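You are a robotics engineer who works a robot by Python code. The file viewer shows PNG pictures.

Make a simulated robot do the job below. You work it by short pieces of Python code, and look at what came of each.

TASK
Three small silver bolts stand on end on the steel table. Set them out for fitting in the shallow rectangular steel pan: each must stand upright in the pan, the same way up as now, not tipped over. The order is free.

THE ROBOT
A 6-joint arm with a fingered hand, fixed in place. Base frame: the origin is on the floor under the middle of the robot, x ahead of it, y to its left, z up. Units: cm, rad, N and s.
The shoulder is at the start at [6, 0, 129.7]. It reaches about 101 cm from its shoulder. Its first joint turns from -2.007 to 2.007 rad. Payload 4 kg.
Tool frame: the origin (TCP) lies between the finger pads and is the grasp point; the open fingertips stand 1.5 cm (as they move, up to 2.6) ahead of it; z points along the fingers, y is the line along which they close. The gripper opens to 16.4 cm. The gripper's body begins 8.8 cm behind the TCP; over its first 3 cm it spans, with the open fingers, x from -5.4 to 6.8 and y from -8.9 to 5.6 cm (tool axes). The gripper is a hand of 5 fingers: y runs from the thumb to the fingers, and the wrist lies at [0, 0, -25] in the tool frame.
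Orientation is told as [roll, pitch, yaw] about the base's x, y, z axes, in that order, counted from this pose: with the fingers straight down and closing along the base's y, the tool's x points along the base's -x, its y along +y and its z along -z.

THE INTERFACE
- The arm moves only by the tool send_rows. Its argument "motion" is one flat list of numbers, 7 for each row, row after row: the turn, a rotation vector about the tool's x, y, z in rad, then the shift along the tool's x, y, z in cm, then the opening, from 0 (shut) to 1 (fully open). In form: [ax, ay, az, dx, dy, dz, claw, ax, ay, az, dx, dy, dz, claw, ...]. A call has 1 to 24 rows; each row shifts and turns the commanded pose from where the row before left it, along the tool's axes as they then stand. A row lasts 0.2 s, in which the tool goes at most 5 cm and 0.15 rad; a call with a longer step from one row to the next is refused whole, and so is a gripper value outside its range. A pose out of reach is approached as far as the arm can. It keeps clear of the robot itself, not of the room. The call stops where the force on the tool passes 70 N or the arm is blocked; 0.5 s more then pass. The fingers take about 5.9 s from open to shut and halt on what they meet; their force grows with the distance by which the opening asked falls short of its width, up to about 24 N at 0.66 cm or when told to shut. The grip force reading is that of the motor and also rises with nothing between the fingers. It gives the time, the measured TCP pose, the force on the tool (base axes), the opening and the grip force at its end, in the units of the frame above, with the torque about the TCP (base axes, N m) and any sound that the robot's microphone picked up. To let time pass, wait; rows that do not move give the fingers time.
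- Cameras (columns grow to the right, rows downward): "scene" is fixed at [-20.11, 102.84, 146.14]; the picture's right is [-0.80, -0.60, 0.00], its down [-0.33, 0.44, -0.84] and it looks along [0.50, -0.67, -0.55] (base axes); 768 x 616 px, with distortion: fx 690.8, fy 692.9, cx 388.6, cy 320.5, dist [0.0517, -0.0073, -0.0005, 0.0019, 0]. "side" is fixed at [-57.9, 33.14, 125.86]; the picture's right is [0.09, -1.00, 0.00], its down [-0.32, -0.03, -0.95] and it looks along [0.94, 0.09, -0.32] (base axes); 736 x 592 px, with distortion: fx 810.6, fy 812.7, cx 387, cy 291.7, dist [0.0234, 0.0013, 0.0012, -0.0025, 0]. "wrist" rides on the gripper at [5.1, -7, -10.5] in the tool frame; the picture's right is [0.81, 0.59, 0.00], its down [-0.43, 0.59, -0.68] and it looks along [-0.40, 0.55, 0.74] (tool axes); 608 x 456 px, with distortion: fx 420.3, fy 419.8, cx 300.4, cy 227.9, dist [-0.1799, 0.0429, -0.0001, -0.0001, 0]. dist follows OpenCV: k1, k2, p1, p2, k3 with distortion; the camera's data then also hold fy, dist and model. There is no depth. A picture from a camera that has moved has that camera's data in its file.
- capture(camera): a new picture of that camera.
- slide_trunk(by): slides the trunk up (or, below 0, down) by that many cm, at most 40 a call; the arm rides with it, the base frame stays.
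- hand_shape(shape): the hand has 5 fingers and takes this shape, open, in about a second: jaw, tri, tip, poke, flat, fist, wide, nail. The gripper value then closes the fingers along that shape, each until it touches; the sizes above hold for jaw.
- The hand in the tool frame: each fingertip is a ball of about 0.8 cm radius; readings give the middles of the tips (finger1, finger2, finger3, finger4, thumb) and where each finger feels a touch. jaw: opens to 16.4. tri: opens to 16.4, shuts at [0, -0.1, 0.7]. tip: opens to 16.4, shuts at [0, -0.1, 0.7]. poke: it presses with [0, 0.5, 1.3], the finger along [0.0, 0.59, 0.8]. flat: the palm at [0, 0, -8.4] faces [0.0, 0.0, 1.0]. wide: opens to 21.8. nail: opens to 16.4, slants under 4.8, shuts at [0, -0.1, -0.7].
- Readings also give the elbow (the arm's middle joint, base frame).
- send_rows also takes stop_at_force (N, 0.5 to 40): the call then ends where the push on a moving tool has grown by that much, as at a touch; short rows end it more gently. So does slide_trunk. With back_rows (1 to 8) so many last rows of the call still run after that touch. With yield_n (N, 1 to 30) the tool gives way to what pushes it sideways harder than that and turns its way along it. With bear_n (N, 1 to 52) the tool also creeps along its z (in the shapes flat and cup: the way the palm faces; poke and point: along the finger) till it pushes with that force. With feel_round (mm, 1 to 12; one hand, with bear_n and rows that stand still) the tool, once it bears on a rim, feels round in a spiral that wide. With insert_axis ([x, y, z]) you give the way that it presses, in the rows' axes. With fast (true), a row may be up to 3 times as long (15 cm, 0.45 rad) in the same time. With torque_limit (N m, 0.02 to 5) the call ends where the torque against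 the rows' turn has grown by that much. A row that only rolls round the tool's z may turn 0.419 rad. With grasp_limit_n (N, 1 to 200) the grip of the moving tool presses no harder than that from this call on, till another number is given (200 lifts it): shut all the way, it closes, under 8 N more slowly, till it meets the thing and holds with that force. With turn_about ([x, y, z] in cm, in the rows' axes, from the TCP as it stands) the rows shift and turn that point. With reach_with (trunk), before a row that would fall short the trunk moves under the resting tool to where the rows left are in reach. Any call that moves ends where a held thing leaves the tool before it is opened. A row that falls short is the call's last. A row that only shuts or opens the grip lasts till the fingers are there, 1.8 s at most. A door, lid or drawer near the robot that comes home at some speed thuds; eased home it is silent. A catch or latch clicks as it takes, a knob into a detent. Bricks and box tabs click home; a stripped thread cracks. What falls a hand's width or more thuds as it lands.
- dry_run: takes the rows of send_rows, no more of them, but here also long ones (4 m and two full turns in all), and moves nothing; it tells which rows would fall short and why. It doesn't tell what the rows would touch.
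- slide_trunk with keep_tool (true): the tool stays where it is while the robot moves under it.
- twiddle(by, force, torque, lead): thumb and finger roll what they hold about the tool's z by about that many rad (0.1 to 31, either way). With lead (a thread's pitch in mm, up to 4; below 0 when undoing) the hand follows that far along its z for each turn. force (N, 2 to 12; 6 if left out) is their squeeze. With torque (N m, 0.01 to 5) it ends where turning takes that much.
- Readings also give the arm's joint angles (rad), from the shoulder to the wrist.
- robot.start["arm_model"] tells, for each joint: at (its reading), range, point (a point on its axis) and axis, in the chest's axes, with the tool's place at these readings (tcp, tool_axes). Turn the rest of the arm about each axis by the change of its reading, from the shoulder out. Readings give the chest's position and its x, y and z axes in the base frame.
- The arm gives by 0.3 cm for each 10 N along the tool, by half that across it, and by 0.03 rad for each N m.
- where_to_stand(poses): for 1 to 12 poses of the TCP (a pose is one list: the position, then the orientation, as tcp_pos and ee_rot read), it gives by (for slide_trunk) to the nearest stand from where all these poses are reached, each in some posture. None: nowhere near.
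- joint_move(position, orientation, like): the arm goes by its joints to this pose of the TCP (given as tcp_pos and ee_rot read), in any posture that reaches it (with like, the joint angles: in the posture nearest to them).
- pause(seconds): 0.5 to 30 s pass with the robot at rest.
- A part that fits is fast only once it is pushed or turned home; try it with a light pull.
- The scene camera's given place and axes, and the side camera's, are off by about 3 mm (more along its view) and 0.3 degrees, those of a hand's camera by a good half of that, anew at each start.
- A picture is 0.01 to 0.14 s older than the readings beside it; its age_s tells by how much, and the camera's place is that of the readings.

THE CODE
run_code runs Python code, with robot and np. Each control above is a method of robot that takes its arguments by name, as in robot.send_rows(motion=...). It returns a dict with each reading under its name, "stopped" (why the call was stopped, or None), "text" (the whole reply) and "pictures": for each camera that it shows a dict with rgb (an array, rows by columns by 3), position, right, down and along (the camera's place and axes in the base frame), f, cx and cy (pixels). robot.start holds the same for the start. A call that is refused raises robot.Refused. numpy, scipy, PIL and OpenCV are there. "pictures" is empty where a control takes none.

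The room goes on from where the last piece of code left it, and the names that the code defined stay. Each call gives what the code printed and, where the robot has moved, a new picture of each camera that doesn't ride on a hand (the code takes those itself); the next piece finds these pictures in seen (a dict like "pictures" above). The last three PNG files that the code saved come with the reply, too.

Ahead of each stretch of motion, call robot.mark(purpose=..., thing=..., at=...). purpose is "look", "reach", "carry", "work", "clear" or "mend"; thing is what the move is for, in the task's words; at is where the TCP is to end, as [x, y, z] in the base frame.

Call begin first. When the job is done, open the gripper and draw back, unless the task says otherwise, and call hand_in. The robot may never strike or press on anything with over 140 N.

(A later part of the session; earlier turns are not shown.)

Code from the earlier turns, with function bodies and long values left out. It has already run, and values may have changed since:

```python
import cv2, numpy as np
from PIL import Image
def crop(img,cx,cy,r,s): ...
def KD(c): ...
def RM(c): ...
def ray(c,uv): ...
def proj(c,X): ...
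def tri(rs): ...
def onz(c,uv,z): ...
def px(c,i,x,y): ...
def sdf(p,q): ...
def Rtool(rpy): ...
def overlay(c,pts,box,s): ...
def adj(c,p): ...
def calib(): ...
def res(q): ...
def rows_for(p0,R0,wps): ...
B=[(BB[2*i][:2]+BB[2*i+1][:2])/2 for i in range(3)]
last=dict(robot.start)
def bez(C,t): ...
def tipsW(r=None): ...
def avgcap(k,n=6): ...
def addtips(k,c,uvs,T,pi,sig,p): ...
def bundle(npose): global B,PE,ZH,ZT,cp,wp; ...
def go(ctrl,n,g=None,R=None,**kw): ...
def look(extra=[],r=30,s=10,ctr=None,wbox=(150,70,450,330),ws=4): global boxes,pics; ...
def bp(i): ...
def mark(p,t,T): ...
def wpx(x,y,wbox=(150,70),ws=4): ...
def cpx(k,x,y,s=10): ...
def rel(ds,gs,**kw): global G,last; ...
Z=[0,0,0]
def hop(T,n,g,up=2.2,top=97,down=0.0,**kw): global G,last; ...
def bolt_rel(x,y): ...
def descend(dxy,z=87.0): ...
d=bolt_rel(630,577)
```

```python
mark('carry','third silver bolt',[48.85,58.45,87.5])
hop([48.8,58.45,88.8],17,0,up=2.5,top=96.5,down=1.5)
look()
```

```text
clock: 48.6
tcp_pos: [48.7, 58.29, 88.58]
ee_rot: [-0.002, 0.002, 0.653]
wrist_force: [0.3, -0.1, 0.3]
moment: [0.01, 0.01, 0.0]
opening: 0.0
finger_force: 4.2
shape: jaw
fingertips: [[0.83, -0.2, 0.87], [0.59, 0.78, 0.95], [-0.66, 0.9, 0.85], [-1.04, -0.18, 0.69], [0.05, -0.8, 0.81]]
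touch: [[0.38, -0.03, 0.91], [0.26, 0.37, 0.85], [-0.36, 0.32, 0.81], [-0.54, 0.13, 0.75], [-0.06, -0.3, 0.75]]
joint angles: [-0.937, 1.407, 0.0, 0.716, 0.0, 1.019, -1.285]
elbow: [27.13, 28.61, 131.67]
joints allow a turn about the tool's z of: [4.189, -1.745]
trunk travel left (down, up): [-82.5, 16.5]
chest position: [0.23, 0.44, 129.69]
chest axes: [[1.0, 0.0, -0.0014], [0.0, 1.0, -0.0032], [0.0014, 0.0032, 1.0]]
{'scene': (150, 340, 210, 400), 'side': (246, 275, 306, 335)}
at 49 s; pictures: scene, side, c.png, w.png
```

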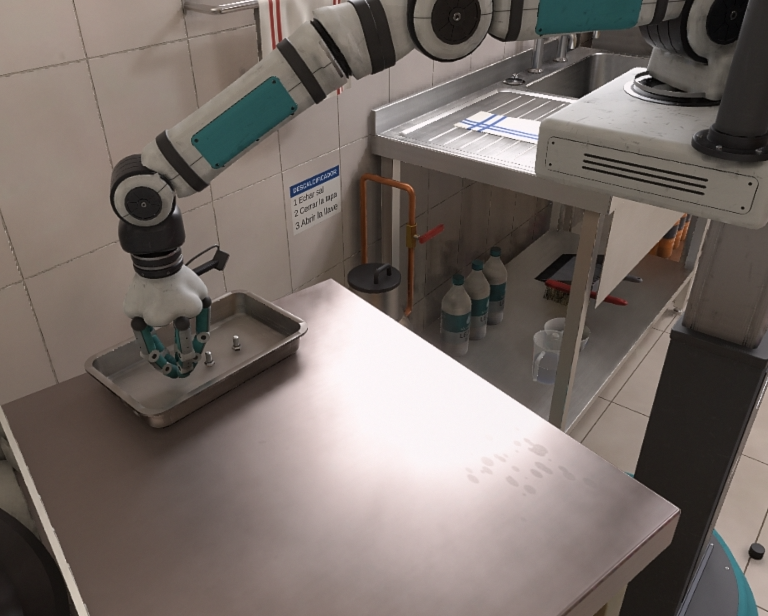

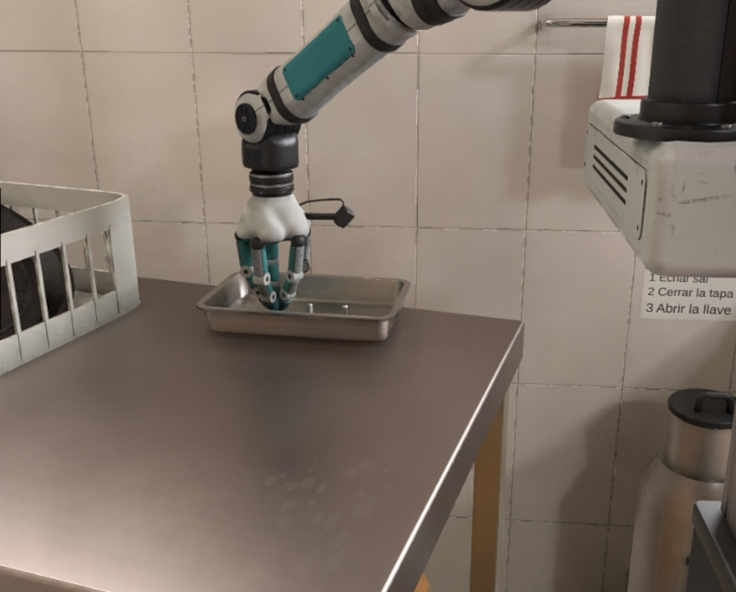

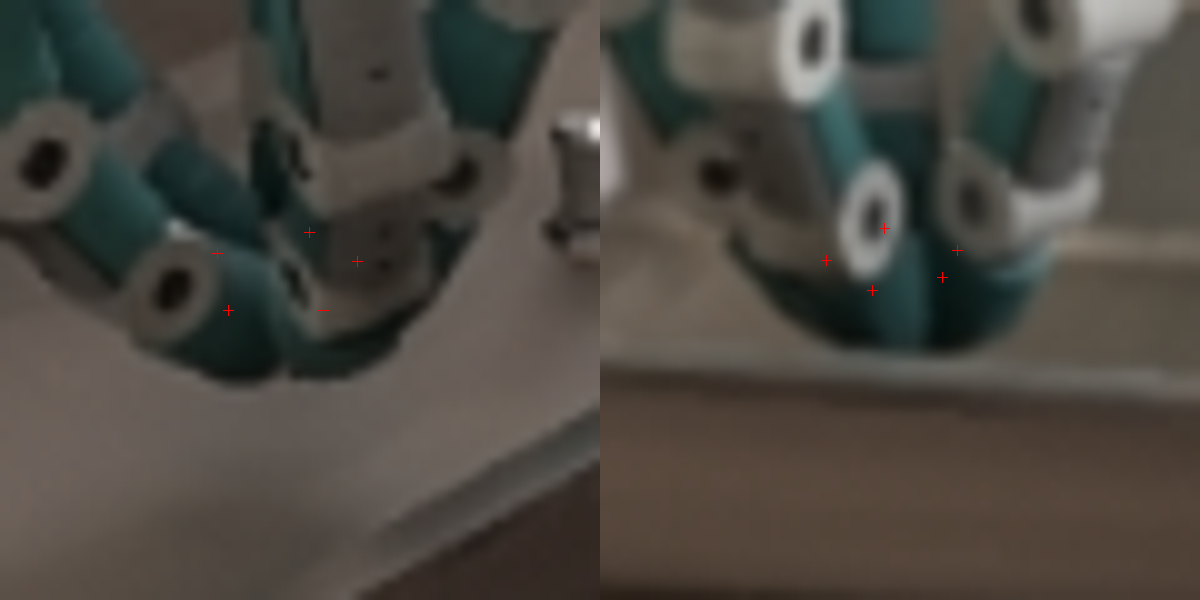

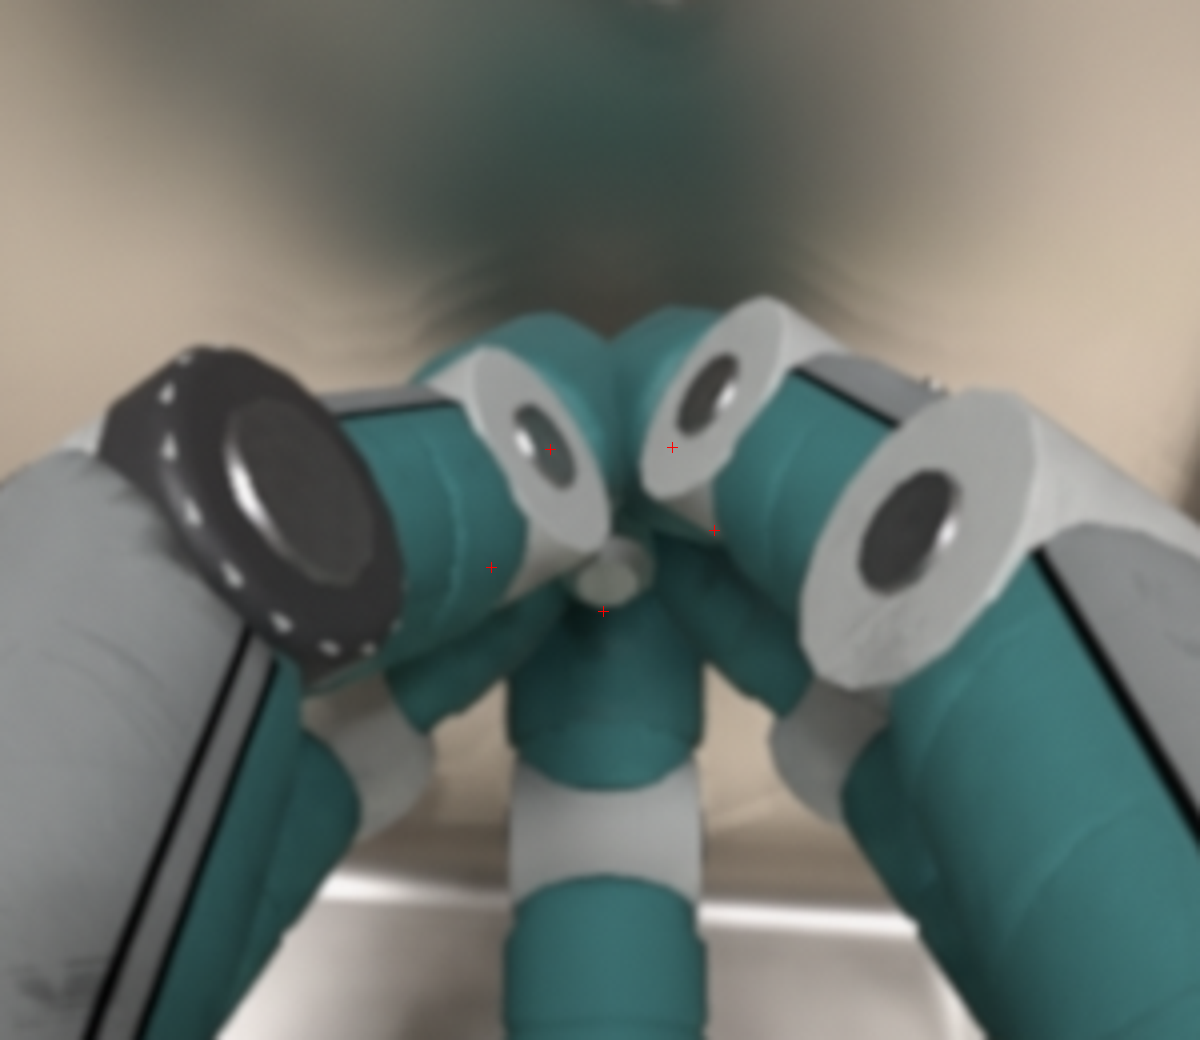

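```python
ds=[[0.06,0.06,-.25]]*2+[[0,0,-.12]]*9
rel(ds,[0]*len(ds),stop_at_force=2.5)
if last['stopped'] and 87.2<last['tcp_pos'][2]<87.75:
    mark('clear','third silver bolt',last['tcp_pos'])
    rel([Z,Z],[0.09,0.15])
look()
```

```text
clock: 50.6
tcp_pos: [48.78, 58.39, 87.54]
ee_rot: [-0.002, 0.002, 0.653]
wrist_force: [0.2, -0.1, 1.2]
moment: [-0.01, 0.05, 0.02]
opening: 0.0
finger_force: 4.7
shape: jaw
fingertips: [[0.83, -0.2, 0.87], [0.58, 0.95, 0.78], [-0.59, 0.89, 0.9], [-1.04, -0.25, 0.78], [0.05, -0.8, 0.81]]
touch: [-, [0.45, 0.39, 0.8], [-0.39, 0.42, 0.88], [-0.49, 0.15, 0.83], [0.0, -0.35, 0.72]]
joint angles: [-0.935, 1.436, 0.0, 0.679, 0.0, 1.023, -1.286]
elbow: [27.25, 28.77, 130.67]
joints allow a turn about the tool's z of: [4.189, -1.571]
trunk travel left (down, up): [-82.5, 16.5]
chest position: [0.23, 0.44, 129.69]
chest axes: [[1.0, 0.0, -0.0014], [0.0, 1.0, -0.0032], [0.0014, 0.0032, 1.0]]
stopped in row 8: the force on the tool changed by as much as was asked; the commanded pose now lies on the row's line, as far along as the tool got
clock: 52.6
tcp_pos: [48.81, 58.34, 87.49]
ee_rot: [-0.002, 0.002, 0.653]
wrist_force: [0.7, -0.1, 0.3]
mean force: [0.13, -0.07, 0.42]
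moment: [-0.02, -0.04, -0.04]
opening: 2.24
finger_force: 0.1
shape: jaw
fingertips: [[1.86, -0.61, 0.73], [1.18, 1.64, 0.72], [-1.19, 1.69, 0.64], [-1.91, -0.56, 0.7], [0.04, -2.0, 0.69]]
joint angles: [-0.935, 1.436, 0.0, 0.682, 0.0, 1.021, -1.288]
elbow: [27.09, 28.61, 130.71]
joints allow a turn about the tool's z of: [4.189, -1.571]
trunk travel left (down, up): [-82.5, 16.5]
chest position: [0.23, 0.44, 129.69]
chest axes: [[1.0, 0.0, -0.0014], [0.0, 1.0, -0.0032], [0.0014, 0.0032, 1.0]]
{'scene': (150, 346, 210, 406), 'side': (246, 282, 306, 342)}
at 53 s; pictures: scene, side, c.png, w.png
```

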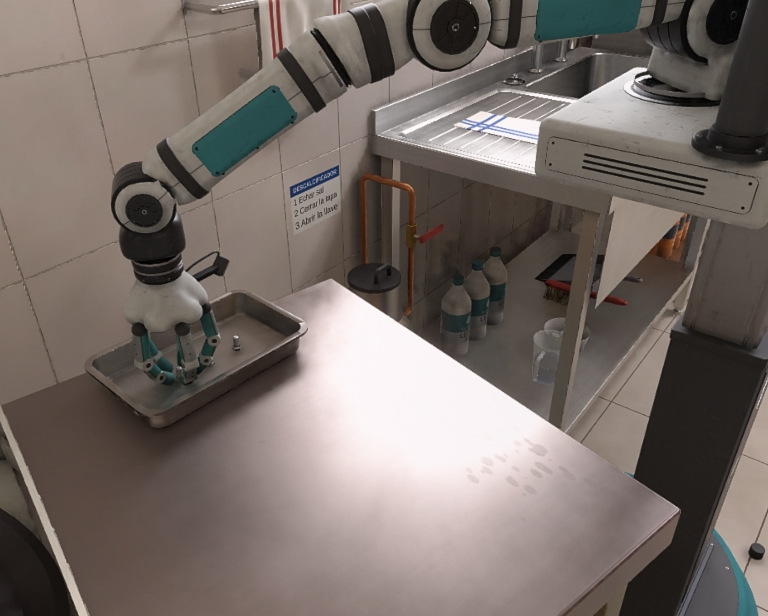

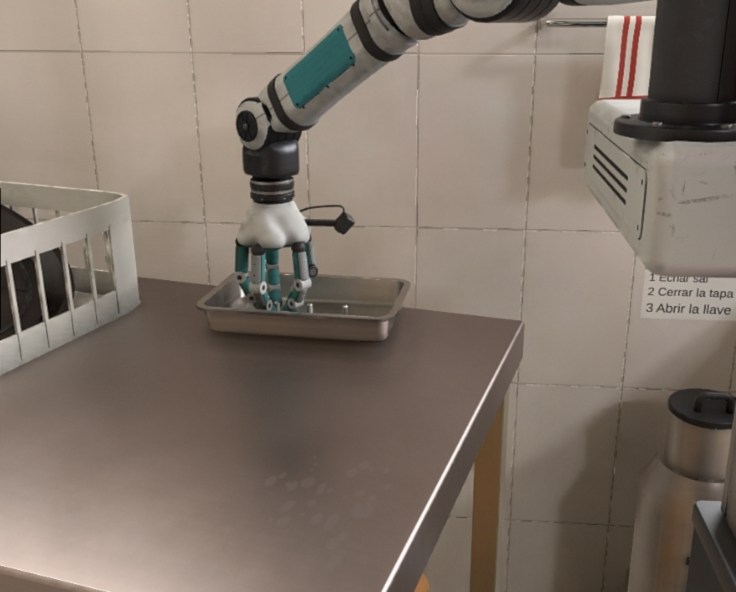

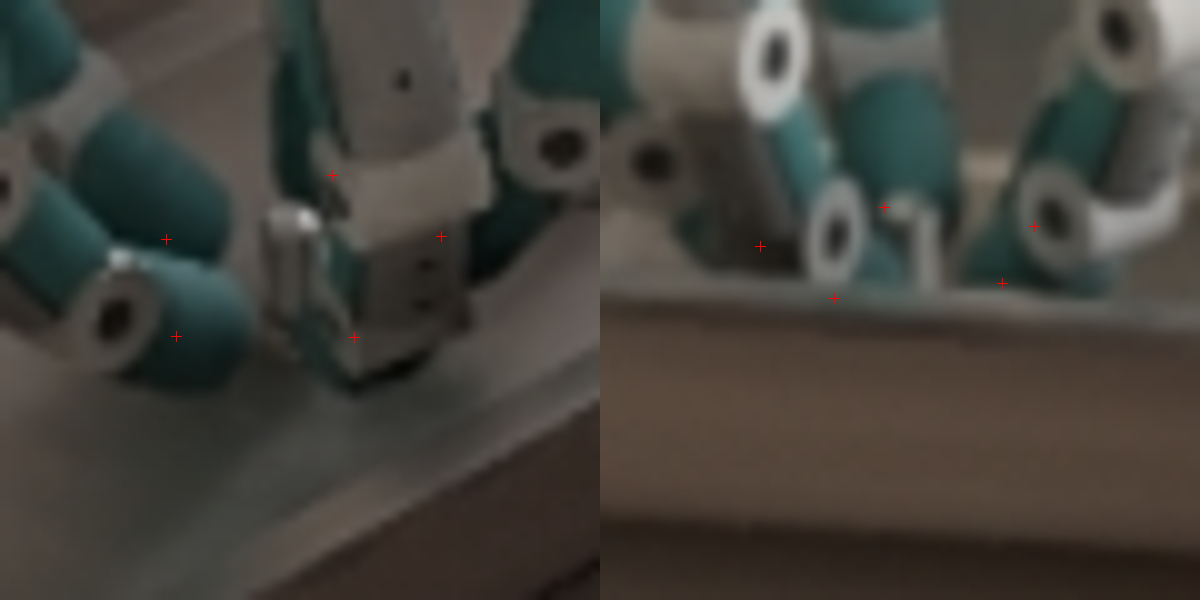

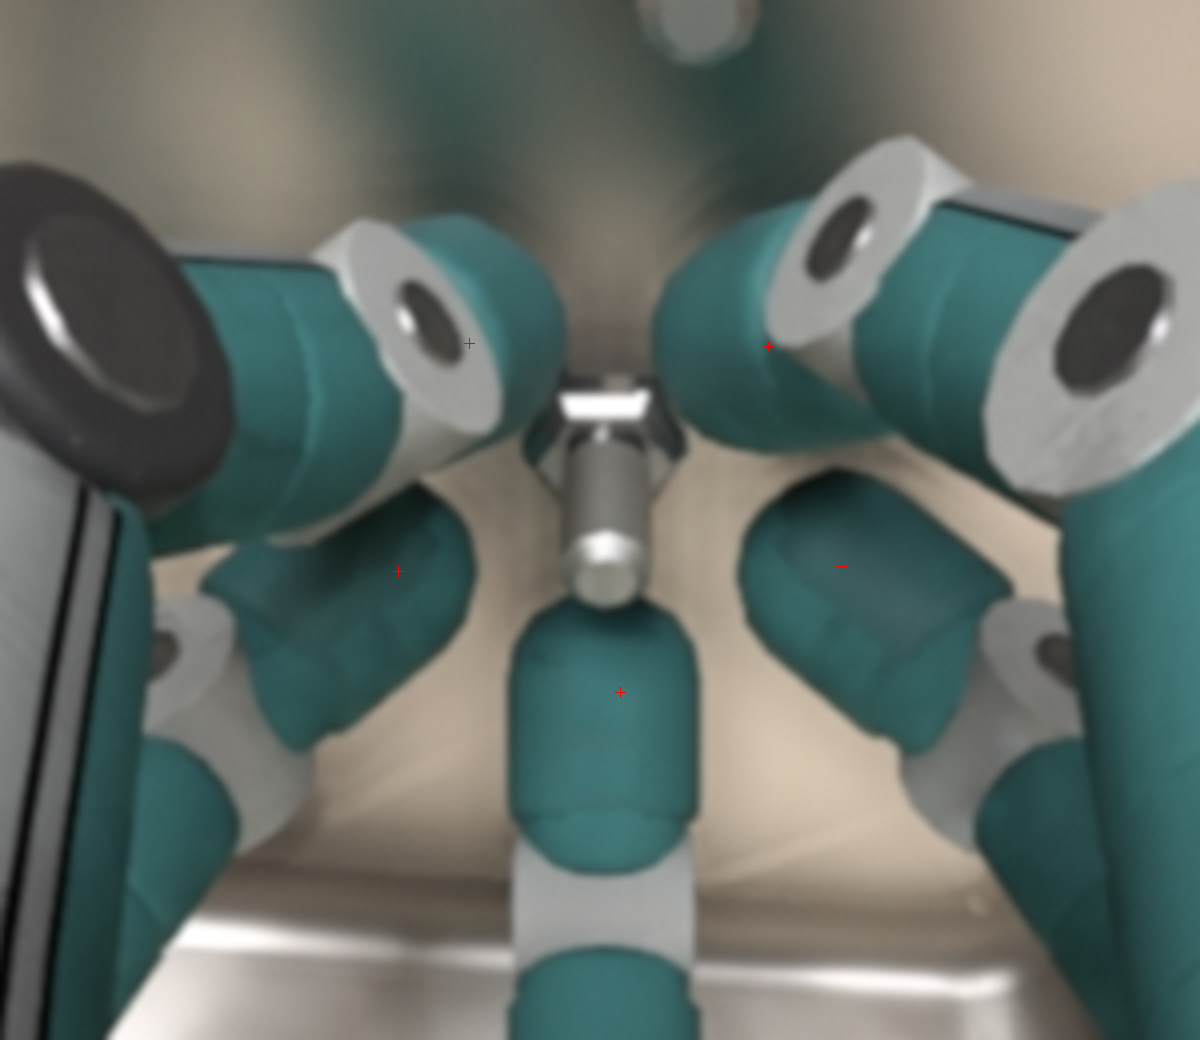

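```python
p0=np.array(last['tcp_pos']);R0=Rtool(last['ee_rot']);T=np.array([39,43,105.])
a=p0+[0,0,3.5]
pts=np.array([p0]+[bez([a,a+[0,0,9],T],t) for t in np.linspace(0,1,300)])
s=np.r_[0,np.cumsum(np.linalg.norm(np.diff(pts,axis=0),axis=1))]
w=[];n=18
for k in range(1,n+1):
    t=k/n;e=3*t*t-2*t**3;q=[np.interp(e*s[-1],s,pts[:,j]) for j in range(3)]
    w.append((q,R0,0.15 if q[2]<95 else 0.6))
m=rows_for(p0,R0,w); dr=robot.dry_run(motion=m)['text']; print(dr)
assert 'every row' in dr
mark('clear','bolts in the steel pan',T)
last=robot.send_rows(motion=m);print(last['text'])
S2,D2=avgcap('scene'),avgcap('side')
a=np.array(Image.fromarray(S2['rgb']).crop((70,270,350,440)).resize((1120,680),Image.BICUBIC))
b=np.array(Image.fromarray(D2['rgb']).crop((170,250,450,380)).resize((1120,520),Image.BICUBIC))
Image.fromarray(np.vstack([a,b])).save('c.png')
```

```text
every row is in reach
fingertips at the last pose, as now bent (base frame): [[37.8, 41.4, 104.3], [36.9, 43.6, 104.3], [38.9, 45.0, 104.3], [40.8, 43.7, 104.3], [40.1, 41.4, 104.3]]
clock: 56.7
tcp_pos: [39.04, 42.97, 105.07]
ee_rot: [-0.002, 0.002, 0.653]
wrist_force: [-1.6, -0.9, 0.7]
moment: [0.02, -0.02, -0.02]
opening: 9.76
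finger_force: 0.1
shape: jaw
fingertips: [[5.38, -1.7, 0.64], [3.21, 4.54, 0.68], [-3.24, 4.55, 0.72], [-5.44, -1.75, 0.76], [0.03, -5.65, 0.77]]
joint angles: [-0.915, 0.599, 0.0, 1.778, 0.0, 0.764, -1.309]
elbow: [20.21, 18.38, 156.45]
joints allow a turn about the tool's z of: [4.189, -1.571]
trunk travel left (down, up): [-82.5, 16.5]
chest position: [0.1, 0.37, 129.69]
chest axes: [[1.0, 0.0, -0.0009], [0.0, 1.0, -0.0026], [0.0009, 0.0026, 1.0]]
at 57 s; pictures: scene, side, c.png
```

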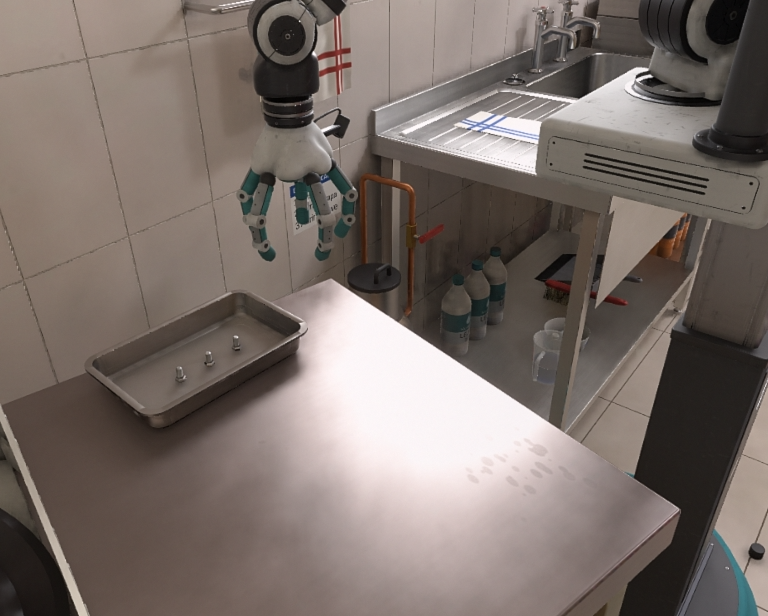

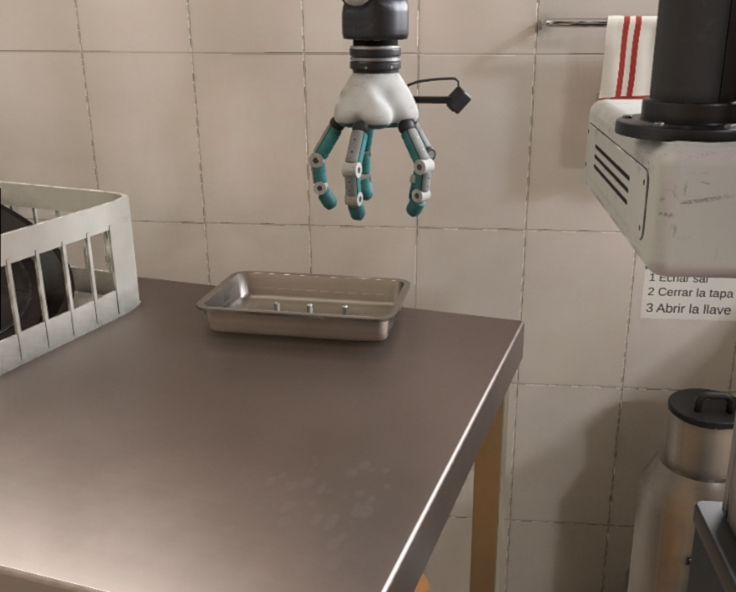

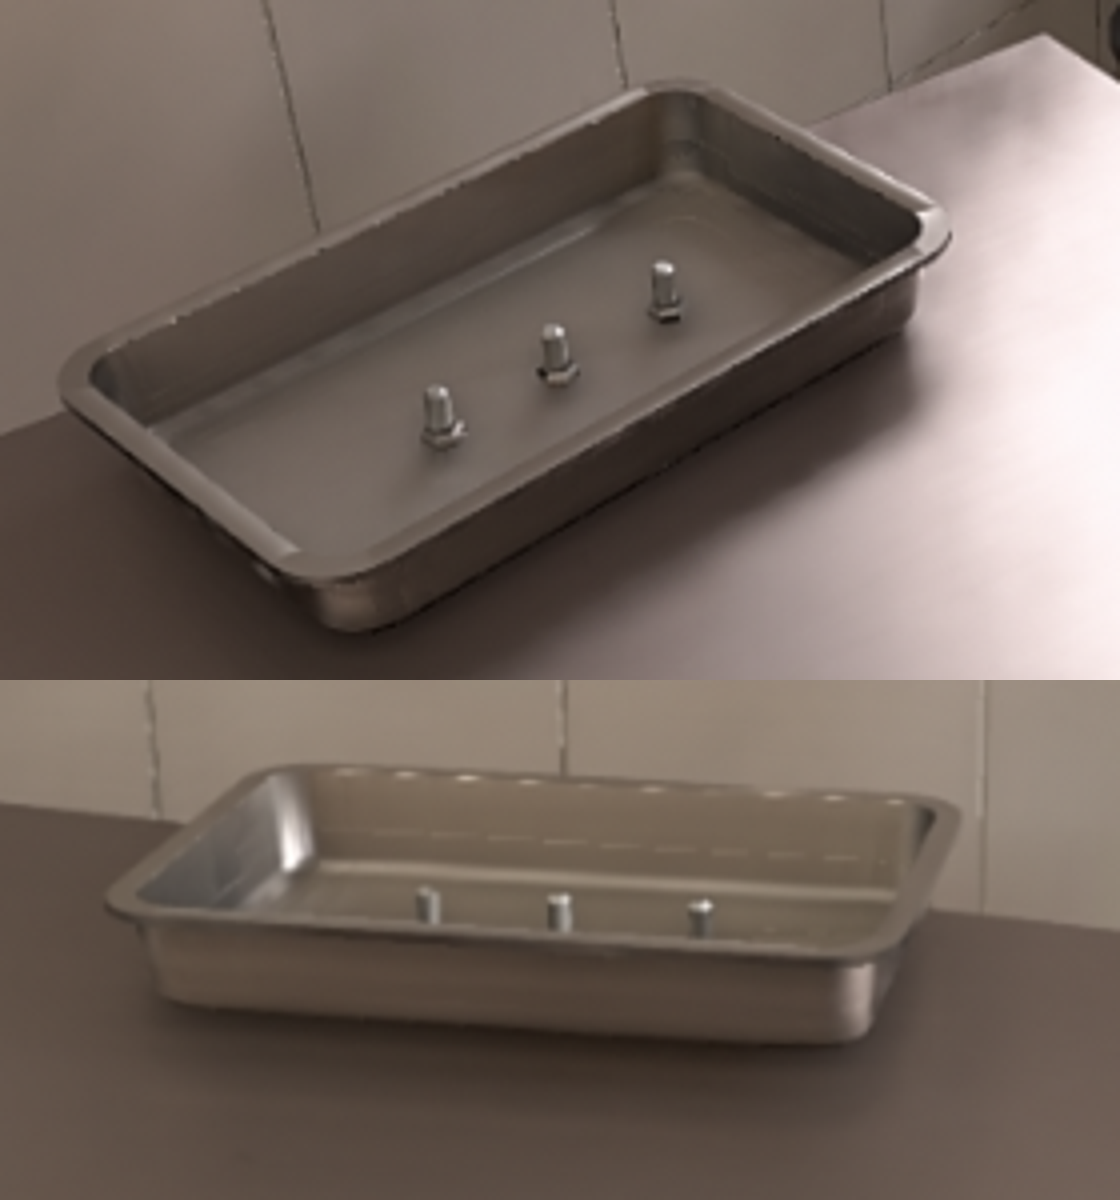

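Request:
hand_in()

```text
Handed in.
```

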